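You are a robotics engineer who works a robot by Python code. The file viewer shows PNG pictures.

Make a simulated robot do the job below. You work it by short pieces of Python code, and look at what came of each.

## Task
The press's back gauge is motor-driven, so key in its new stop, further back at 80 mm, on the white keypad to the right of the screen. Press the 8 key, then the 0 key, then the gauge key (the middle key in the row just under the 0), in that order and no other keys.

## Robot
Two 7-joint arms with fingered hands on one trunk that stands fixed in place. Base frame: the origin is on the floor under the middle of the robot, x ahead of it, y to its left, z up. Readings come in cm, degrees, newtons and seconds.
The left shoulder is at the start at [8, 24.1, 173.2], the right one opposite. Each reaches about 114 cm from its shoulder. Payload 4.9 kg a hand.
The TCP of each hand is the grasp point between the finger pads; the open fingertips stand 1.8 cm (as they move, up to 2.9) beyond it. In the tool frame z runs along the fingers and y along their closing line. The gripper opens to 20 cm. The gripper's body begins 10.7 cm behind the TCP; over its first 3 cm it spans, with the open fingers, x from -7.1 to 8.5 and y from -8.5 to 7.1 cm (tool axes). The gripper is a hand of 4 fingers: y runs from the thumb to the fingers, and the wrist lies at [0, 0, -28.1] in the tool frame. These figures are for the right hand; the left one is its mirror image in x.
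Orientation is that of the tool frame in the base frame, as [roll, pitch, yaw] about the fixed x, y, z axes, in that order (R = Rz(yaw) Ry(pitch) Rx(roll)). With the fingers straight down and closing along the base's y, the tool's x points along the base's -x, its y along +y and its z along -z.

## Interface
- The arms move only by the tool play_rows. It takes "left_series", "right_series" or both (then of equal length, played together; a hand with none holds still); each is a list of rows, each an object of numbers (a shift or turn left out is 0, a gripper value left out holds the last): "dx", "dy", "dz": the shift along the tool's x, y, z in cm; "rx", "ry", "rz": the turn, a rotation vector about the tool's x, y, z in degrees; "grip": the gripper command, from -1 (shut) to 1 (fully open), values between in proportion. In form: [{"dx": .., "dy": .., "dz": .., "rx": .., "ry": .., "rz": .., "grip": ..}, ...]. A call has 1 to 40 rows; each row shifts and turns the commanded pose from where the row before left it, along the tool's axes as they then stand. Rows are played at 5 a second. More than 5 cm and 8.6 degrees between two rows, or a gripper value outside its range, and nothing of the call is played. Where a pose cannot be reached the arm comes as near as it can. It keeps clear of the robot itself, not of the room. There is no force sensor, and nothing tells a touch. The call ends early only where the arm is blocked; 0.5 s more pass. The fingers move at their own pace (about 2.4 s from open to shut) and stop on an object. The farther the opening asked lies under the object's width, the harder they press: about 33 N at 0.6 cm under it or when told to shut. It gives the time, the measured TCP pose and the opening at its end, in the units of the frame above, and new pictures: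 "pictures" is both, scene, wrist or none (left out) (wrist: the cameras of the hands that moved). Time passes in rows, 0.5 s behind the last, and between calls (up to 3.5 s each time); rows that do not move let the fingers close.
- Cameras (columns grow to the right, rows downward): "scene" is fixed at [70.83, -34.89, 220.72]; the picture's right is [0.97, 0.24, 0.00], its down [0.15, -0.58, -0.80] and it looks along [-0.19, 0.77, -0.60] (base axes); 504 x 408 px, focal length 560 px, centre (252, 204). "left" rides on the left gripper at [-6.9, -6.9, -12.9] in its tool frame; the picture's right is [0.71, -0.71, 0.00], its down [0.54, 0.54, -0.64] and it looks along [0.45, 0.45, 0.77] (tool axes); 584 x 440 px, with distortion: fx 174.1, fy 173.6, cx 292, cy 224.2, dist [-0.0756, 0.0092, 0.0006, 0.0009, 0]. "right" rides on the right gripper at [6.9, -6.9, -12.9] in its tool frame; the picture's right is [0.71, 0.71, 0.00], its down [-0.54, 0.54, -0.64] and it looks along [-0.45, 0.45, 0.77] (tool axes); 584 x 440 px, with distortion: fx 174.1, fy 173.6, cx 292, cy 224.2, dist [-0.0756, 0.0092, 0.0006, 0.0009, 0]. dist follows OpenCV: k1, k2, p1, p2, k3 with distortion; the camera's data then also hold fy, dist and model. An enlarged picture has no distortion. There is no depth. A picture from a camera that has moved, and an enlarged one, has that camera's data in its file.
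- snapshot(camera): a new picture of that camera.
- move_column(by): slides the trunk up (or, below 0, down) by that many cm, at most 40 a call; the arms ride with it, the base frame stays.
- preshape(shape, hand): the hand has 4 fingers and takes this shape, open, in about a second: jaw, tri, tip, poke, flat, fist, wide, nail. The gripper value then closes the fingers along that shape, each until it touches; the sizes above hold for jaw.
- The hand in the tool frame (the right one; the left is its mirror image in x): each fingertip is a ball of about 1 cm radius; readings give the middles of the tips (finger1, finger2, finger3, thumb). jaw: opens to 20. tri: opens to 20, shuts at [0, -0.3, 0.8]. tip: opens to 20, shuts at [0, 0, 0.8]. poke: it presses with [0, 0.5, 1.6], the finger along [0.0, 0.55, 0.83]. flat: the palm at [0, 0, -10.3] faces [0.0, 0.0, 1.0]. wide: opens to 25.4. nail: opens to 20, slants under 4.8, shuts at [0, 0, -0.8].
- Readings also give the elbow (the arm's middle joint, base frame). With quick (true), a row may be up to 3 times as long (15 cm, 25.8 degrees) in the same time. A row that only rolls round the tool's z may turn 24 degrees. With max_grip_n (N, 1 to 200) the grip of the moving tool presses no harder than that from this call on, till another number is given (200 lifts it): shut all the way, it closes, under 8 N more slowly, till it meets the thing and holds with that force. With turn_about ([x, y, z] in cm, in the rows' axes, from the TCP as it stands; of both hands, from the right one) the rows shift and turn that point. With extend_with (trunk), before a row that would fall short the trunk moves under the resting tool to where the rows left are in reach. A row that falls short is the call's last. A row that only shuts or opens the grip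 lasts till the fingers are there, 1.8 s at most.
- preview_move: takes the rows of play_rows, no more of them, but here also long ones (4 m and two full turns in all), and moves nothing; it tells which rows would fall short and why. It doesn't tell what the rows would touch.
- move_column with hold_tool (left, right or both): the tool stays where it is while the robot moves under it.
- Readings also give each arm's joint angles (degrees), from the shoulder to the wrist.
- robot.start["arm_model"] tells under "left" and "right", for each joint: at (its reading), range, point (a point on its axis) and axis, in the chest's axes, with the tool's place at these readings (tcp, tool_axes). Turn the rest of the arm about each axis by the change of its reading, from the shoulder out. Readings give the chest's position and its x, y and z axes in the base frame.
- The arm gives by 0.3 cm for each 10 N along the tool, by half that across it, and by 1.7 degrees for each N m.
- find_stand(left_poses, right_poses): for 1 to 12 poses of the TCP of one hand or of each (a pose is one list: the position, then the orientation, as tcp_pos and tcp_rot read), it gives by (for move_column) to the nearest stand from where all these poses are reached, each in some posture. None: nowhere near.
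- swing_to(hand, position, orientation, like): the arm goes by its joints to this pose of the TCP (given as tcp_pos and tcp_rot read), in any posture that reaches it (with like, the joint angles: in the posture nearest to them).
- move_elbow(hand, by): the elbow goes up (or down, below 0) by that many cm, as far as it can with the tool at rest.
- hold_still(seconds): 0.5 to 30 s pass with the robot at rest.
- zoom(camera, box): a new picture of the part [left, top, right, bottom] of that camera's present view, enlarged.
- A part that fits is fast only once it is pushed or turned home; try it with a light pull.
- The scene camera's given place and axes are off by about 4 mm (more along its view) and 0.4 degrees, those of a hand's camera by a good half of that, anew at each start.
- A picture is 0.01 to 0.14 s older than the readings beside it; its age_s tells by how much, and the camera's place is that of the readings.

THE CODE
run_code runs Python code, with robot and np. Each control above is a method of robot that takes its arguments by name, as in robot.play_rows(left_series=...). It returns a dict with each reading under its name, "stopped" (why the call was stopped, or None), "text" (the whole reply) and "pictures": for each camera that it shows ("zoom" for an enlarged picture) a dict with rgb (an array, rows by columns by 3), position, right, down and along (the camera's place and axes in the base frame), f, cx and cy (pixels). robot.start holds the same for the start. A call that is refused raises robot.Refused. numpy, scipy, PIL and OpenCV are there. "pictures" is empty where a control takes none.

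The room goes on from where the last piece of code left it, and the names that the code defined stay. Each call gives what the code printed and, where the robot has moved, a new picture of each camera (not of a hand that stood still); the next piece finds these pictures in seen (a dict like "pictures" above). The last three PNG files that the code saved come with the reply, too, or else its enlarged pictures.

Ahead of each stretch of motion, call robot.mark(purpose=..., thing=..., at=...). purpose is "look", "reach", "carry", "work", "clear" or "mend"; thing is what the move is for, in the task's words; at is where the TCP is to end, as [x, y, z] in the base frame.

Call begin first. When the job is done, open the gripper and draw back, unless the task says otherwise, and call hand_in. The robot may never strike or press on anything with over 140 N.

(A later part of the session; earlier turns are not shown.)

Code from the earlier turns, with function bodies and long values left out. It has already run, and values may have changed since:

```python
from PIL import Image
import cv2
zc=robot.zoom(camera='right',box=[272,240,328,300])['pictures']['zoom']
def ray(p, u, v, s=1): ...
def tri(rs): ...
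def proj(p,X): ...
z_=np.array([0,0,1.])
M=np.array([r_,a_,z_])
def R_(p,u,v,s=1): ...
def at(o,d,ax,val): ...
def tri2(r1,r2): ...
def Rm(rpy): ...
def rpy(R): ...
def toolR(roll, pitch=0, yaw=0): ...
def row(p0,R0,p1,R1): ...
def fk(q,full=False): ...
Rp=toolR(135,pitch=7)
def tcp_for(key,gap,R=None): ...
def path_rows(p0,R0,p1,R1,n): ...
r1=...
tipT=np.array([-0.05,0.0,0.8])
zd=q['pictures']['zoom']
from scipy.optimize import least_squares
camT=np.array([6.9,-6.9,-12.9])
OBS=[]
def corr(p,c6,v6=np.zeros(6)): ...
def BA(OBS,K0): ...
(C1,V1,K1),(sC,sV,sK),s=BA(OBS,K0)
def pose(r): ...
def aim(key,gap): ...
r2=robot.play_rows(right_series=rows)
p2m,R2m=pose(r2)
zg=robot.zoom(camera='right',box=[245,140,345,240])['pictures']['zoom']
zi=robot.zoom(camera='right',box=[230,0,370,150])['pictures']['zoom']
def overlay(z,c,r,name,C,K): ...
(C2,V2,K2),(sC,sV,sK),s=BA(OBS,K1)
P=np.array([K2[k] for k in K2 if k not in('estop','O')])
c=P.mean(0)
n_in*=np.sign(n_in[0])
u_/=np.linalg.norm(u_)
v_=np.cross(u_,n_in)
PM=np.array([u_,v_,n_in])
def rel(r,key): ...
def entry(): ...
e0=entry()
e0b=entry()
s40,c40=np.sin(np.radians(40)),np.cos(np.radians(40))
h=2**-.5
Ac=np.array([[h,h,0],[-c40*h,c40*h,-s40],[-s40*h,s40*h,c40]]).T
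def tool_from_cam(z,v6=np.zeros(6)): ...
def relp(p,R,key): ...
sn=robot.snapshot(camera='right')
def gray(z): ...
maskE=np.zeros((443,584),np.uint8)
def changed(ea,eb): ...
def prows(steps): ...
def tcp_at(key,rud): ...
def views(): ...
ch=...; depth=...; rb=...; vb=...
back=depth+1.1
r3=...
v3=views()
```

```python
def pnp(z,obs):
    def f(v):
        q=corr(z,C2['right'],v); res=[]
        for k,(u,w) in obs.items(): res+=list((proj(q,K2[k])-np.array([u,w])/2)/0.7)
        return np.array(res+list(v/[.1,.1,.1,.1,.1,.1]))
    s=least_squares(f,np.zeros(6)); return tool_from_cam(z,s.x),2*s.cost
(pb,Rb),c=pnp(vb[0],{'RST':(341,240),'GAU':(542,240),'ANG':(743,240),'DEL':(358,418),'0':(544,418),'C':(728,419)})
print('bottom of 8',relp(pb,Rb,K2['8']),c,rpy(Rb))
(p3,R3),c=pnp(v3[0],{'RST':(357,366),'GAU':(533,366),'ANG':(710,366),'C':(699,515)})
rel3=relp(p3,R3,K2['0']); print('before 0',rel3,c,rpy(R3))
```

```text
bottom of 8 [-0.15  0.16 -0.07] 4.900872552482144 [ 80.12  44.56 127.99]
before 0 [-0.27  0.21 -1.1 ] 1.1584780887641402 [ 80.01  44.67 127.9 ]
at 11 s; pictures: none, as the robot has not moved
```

```python
e1=v3[2]
robot.mark(purpose='work',thing='the 0 key',at=tcp_at(K2['0'],[-0.22,0.18,0.38]))
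rb=robot.play_rows(right_series=prows([(0.05,-0.02,0.45),(0,0,0.53),(0,0,0.3),(0,0,0.2)]))
depth=0.38
vb=views(); ch=changed(e1,vb[2]); print('bottom',rb['stopped'],rel(rb,K2['0']),relp(*tool_from_cam(vb[0]),K2['0']),rb['right_fingertips'][3],ch)
if ch<60 and rb['stopped'] is None:
    rb=robot.play_rows(right_series=prows([(0,0,0.18)])); depth+=0.18
    vb=views(); ch=changed(e1,vb[2]); print('deeper',rb['stopped'],rel(rb,K2['0']),relp(*tool_from_cam(vb[0]),K2['0']),rb['right_fingertips'][3],ch)
back=depth+1.1
if ch>=60:
    robot.mark(purpose='reach',thing='the gauge key',at=tcp_at(K2['GAU'],[-0.22,0.2,-1.1]))
    r4=robot.play_rows(right_series=prows([(0,0,-0.35*back),(0,0,-0.45*back),(0,-0.5,-0.2*back),(0,-0.98,0),(0,-0.5,0)]))
else:
    robot.mark(purpose='clear',thing='the 0 key',at=tcp_at(K2['0'],[-0.22,0.2,-1.1]))
    r4=robot.play_rows(right_series=prows([(0,0,-0.35*back),(0,0,-0.45*back),(0,0,-0.2*back)]))
print(r4['right_tcp_pos'],r4['right_tcp_rot'],r4['stopped']); print(rel(r4,K2['GAU']))
v4=views()
z4=robot.zoom(camera='right',box=[230,95,360,225])['pictures']['zoom']
overlay(vb[0],'right',rb,'za.png',C2,K2)
Image.fromarray(np.hstack([cv2.resize(vb[1]['rgb'],(547,443)),v4[2]['rgb']])).save('zb.png')
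overlay(z4,'right',r4,'zc.png',C2,K2)
```

```text
bottom None [-0.03  0.34 -0.2 ] [ 0.1   0.3  -0.15] [0.01, 0.16, 0.74] 1037
[75.07, 24.46, 162.8] [80.0, 44.6, 127.8] None
[-0.1   0.17 -1.02]
at 14 s; pictures: scene, right, za.png, zb.png, zc.png
```

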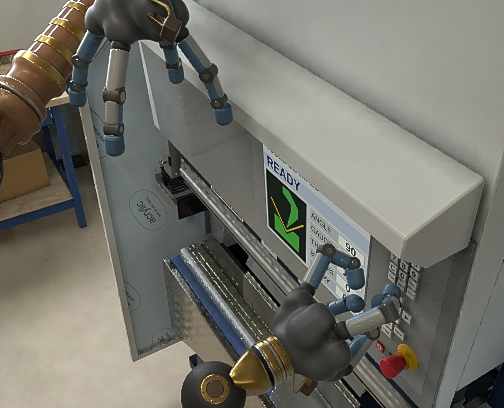

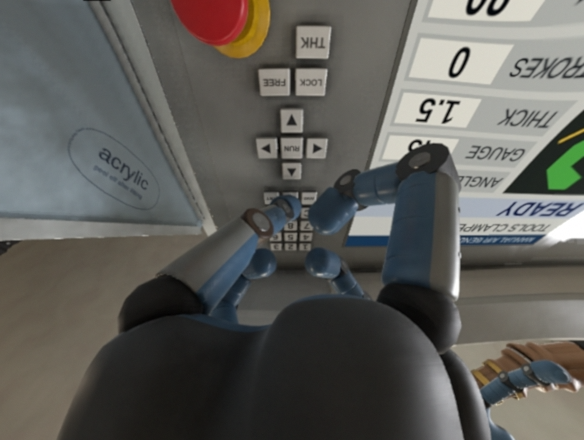

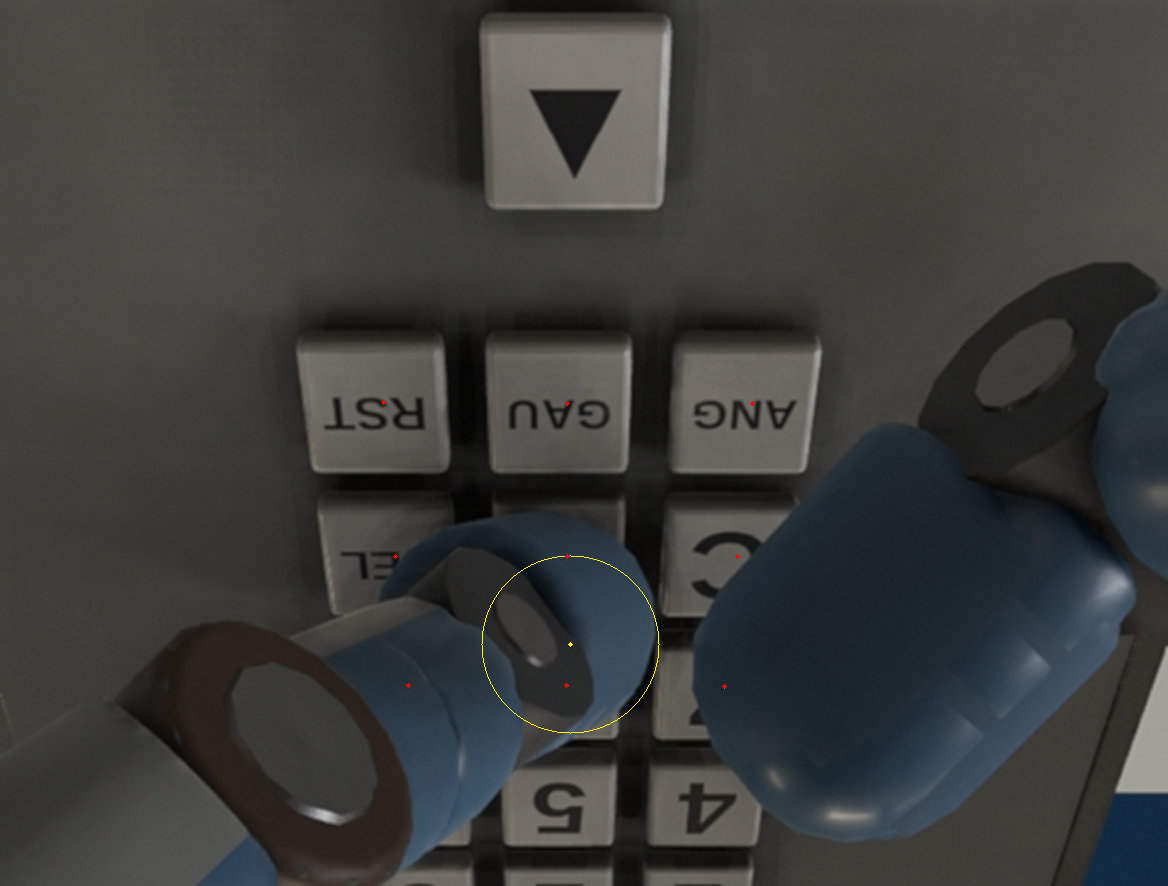

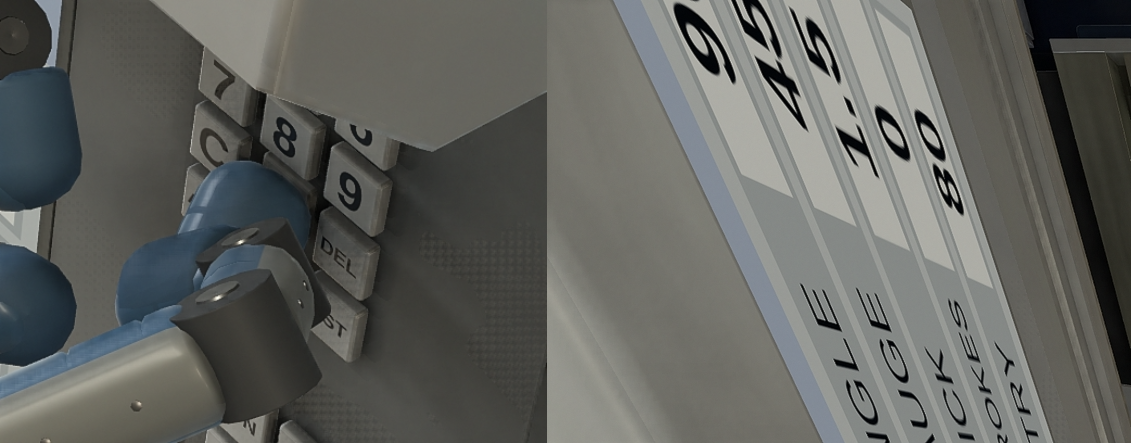

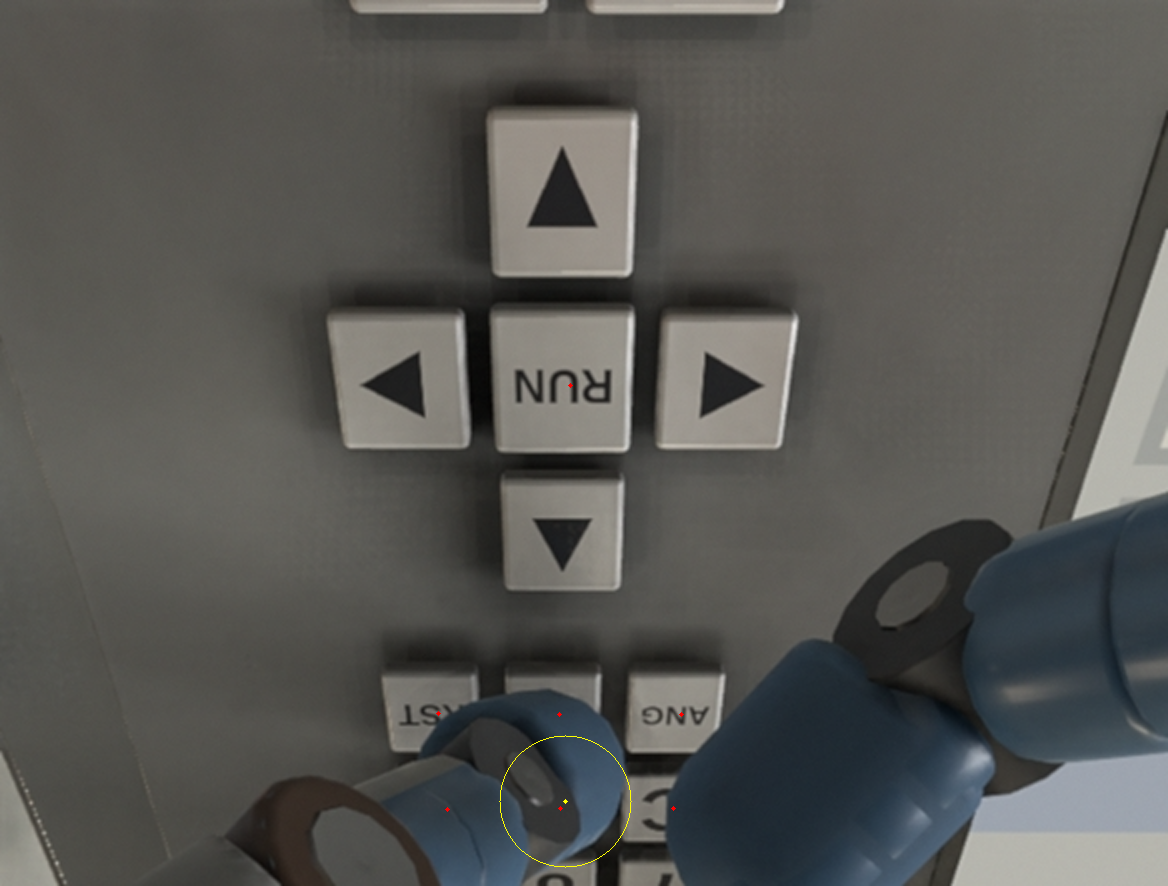

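```python
(p4,R4),c=pnp(z4,{'RUN':(562,386),'ANG':(675,716)})
rel4=relp(p4,R4,K2['GAU']); print('before GAU',rel4,c)
assert np.all(np.abs(rel4-[-0.22,0.2,-1.1])<0.25)
e2=v4[2]
du,dv,dd=np.array([-0.25,0.17,0.38])-rel4
robot.mark(purpose='work',thing='the gauge key',at=tcp_at(K2['GAU'],[-0.25,0.17,0.38]))
rb=robot.play_rows(right_series=prows([(du,dv,0.3*dd),(0,0,0.36*dd),(0,0,0.2*dd),(0,0,0.14*dd)]))
depth=0.38
vb=views(); ch=changed(e2,vb[2]); print('bottom',rb['stopped'],rel(rb,K2['GAU']),rb['right_fingertips'][3],ch)
if ch<60 and rb['stopped'] is None:
    rb=robot.play_rows(right_series=prows([(0,0,0.18)])); depth+=0.18
    vb=views(); ch=changed(e2,vb[2]); print('deeper',rb['stopped'],rel(rb,K2['GAU']),rb['right_fingertips'][3],ch)
if ch>=60:
    steps=[0.5,1.1,2.0,2.8,3.3,3.3,3.0,2.3,1.3,0.4]
else:
    steps=[0.5,0.7,0.4]
robot.mark(purpose='clear',thing='the gauge key',at=tcp_at(K2['GAU'],[-0.25,0.17,depth-sum(steps)]))
r5=robot.play_rows(right_series=prows([(0,0,-s_) for s_ in steps]))
print(r5['text'])
zs5=robot.zoom(camera='scene',box=[255,135,440,385])['pictures']['zoom']
overlay(vb[0],'right',rb,'za.png',C2,K2)
Image.fromarray(np.hstack([cv2.resize(vb[1]['rgb'],(547,443)),entry()['rgb']])).save('zb.png')
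Image.fromarray(cv2.resize(zs5['rgb'],None,fx=2,fy=2,interpolation=cv2.INTER_CUBIC)).save('zc.png')
```

```text
before GAU [-0.19  0.11 -1.  ] 1.3468757656177008
bottom None [-0.21  0.28 -0.25] [-0.04, 0.24, 0.7] 1214
time: 17.6
left_tcp_pos: [38.04, 32.48, 183.77]
left_tcp_rot: [-179.9, -0.1, -179.8]
left_gripper_width: 19.97
left_shape: jaw
left_fingertips: [[-11.02, -0.03, 0.75], [0.07, 11.01, 0.83], [10.96, 0.0, 0.82], [0.04, -10.94, 0.77]]
left_joint angles: [77.7, 110.3, -40.6, 121.4, -42.5, 115.3, -25.6]
left_elbow: [19.2, 63.33, 191.66]
right_tcp_pos: [61.82, 11.44, 161.74]
right_tcp_rot: [80.1, 44.6, 127.8]
right_gripper_width: 0.0
right_shape: poke
right_fingertips: [[3.45, -0.01, -3.77], [-0.01, 3.4, -3.78], [-3.46, -0.03, -3.95], [-0.04, 0.03, 0.85]]
right_joint angles: [48.1, 48.8, -96.7, 136.3, -15.8, -40.3, 15.1]
right_elbow: [33.36, -46.09, 143.41]
right joints allow a turn about the tool's z of: [230.0, -280.0]
trunk travel left (down, up): [-75.0, 9.0]
chest position: [0.49, 0.14, 173.15]
chest axes: [[1.0, 0.0, -0.0033], [0.0, 1.0, -0.0012], [0.0033, 0.0012, 1.0]]
at 18 s; pictures: scene, right, za.png, zb.png, zc.png
```

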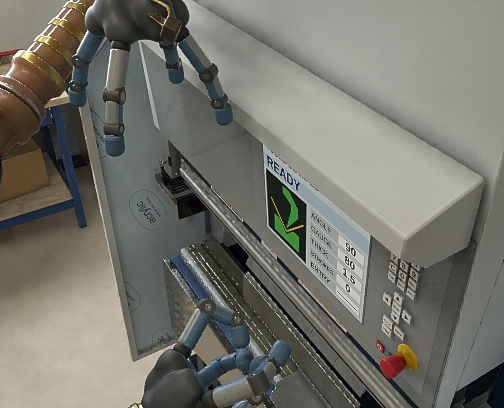

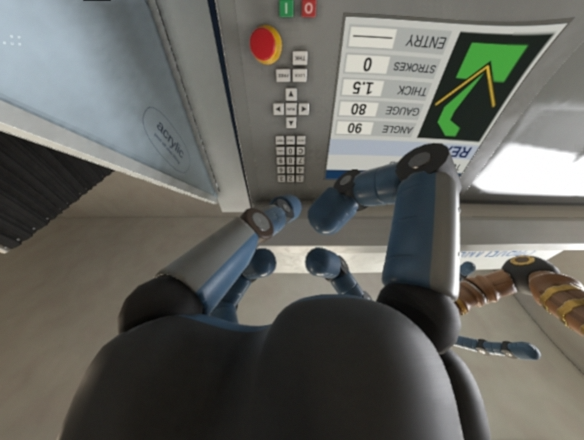

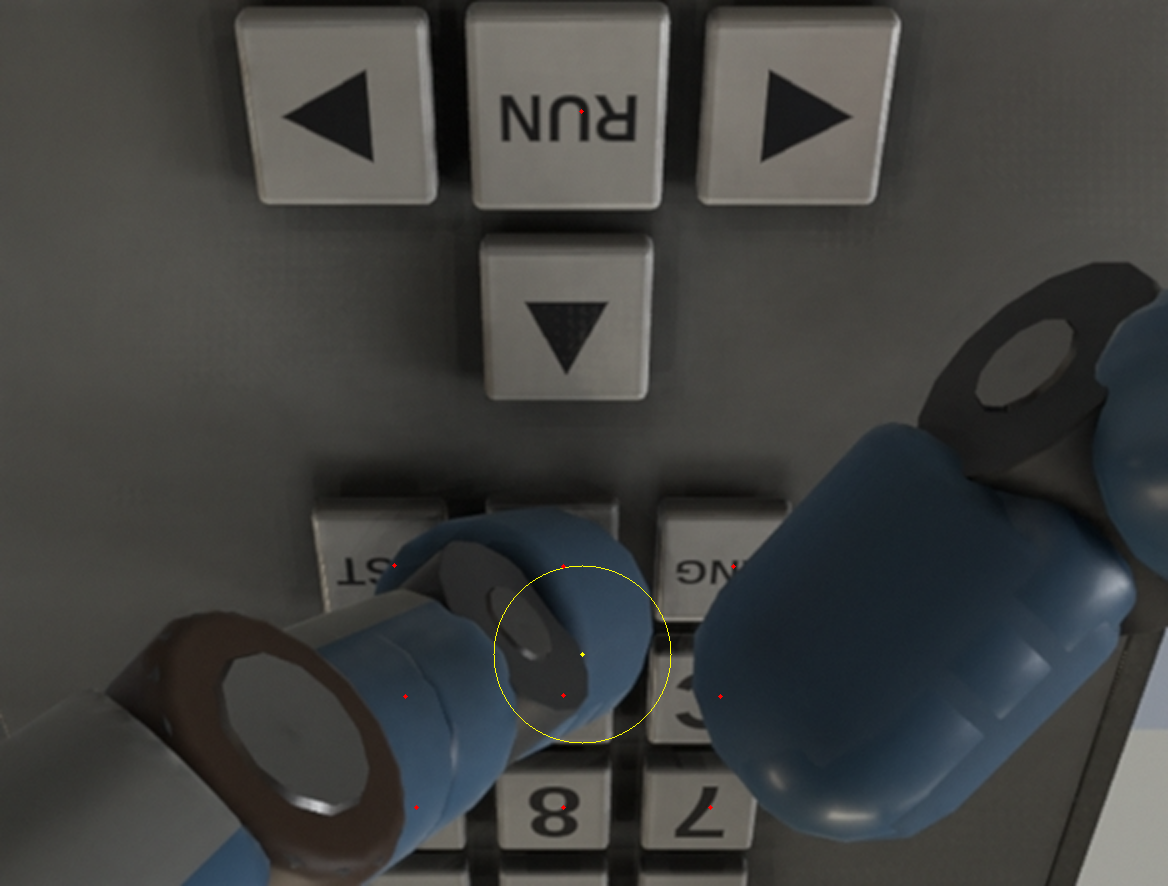

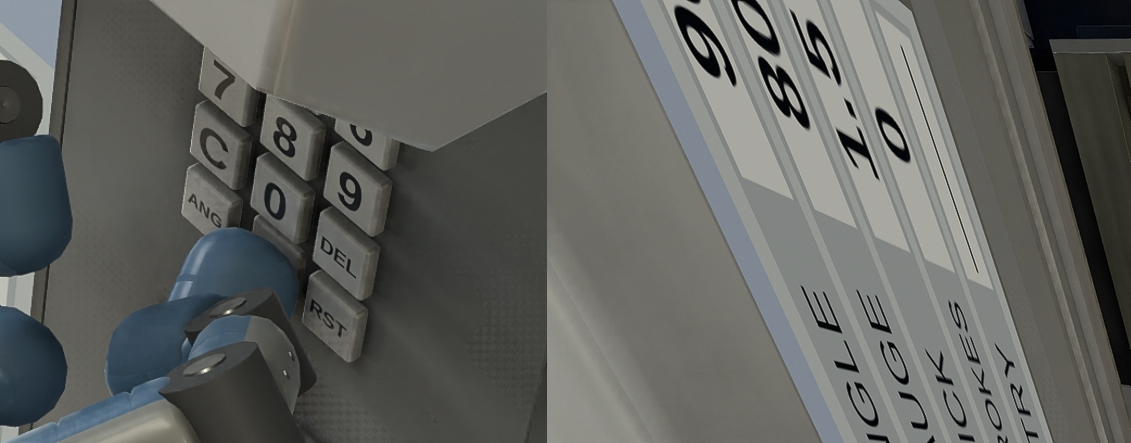

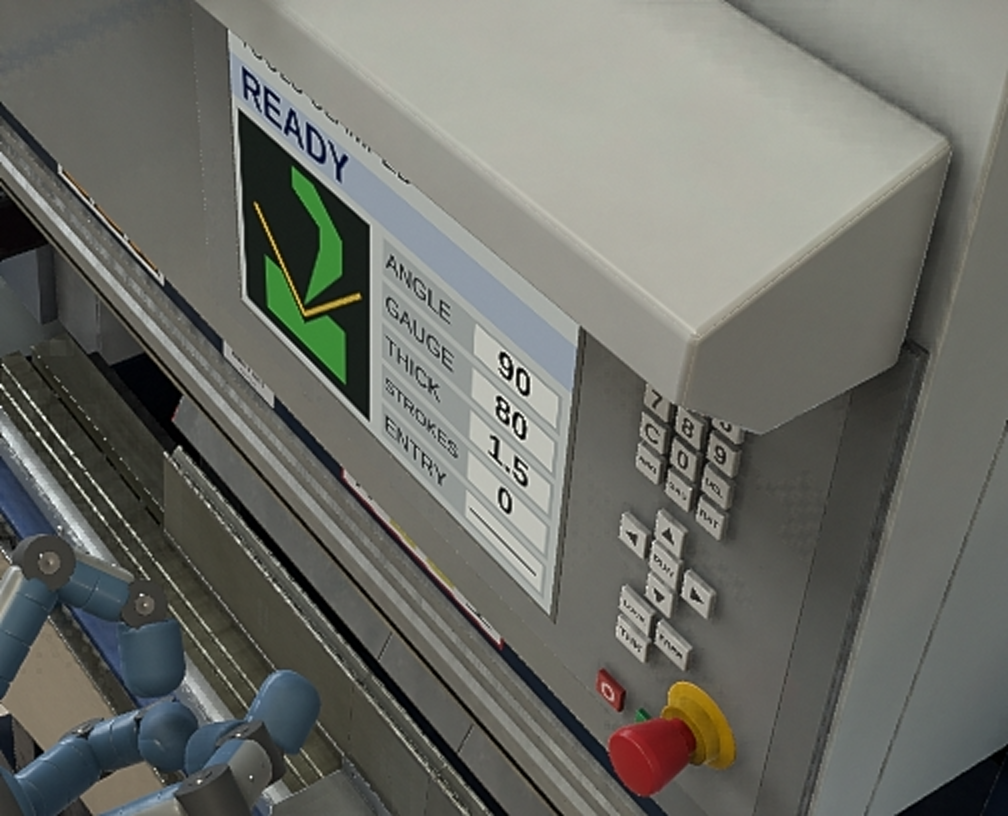

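```python
robot.mark(purpose='clear',thing='the keypad',at=r5['right_tcp_pos'])
r6=robot.preshape(shape='jaw',hand='right'); print(r6['right_gripper_width'],r6['right_tcp_pos'],r6['stopped'])
z=robot.zoom(camera='scene',box=[255,135,440,385])
```

```text
19.26 [61.73, 11.46, 161.75] None
at 19 s; pictures: scene, right, 069_zoom.png
```

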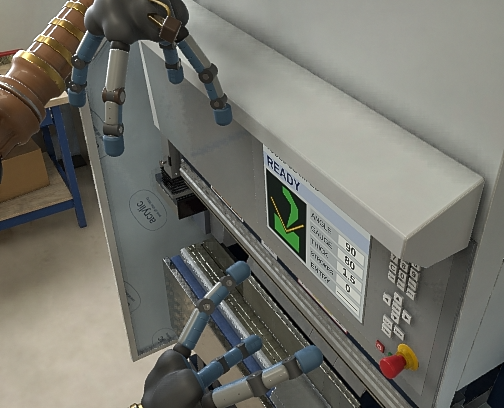

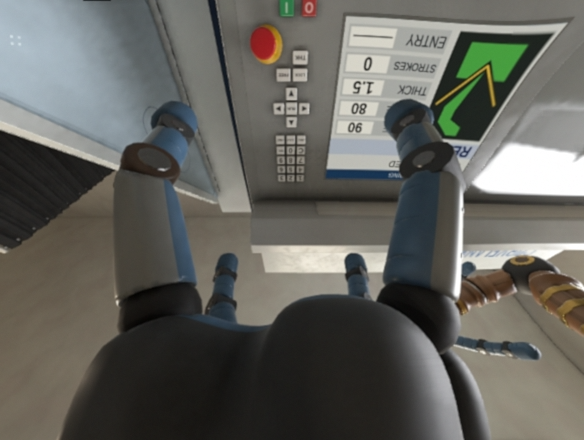

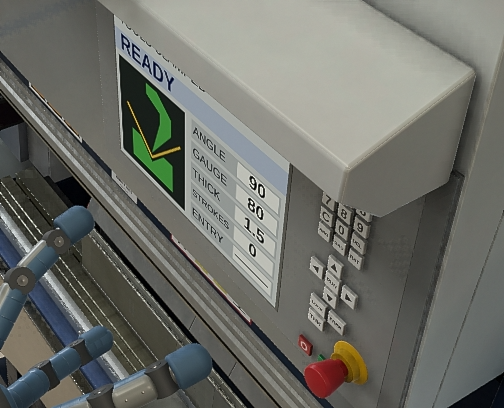

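Request:
hand_in()

```text
Handed in.
```

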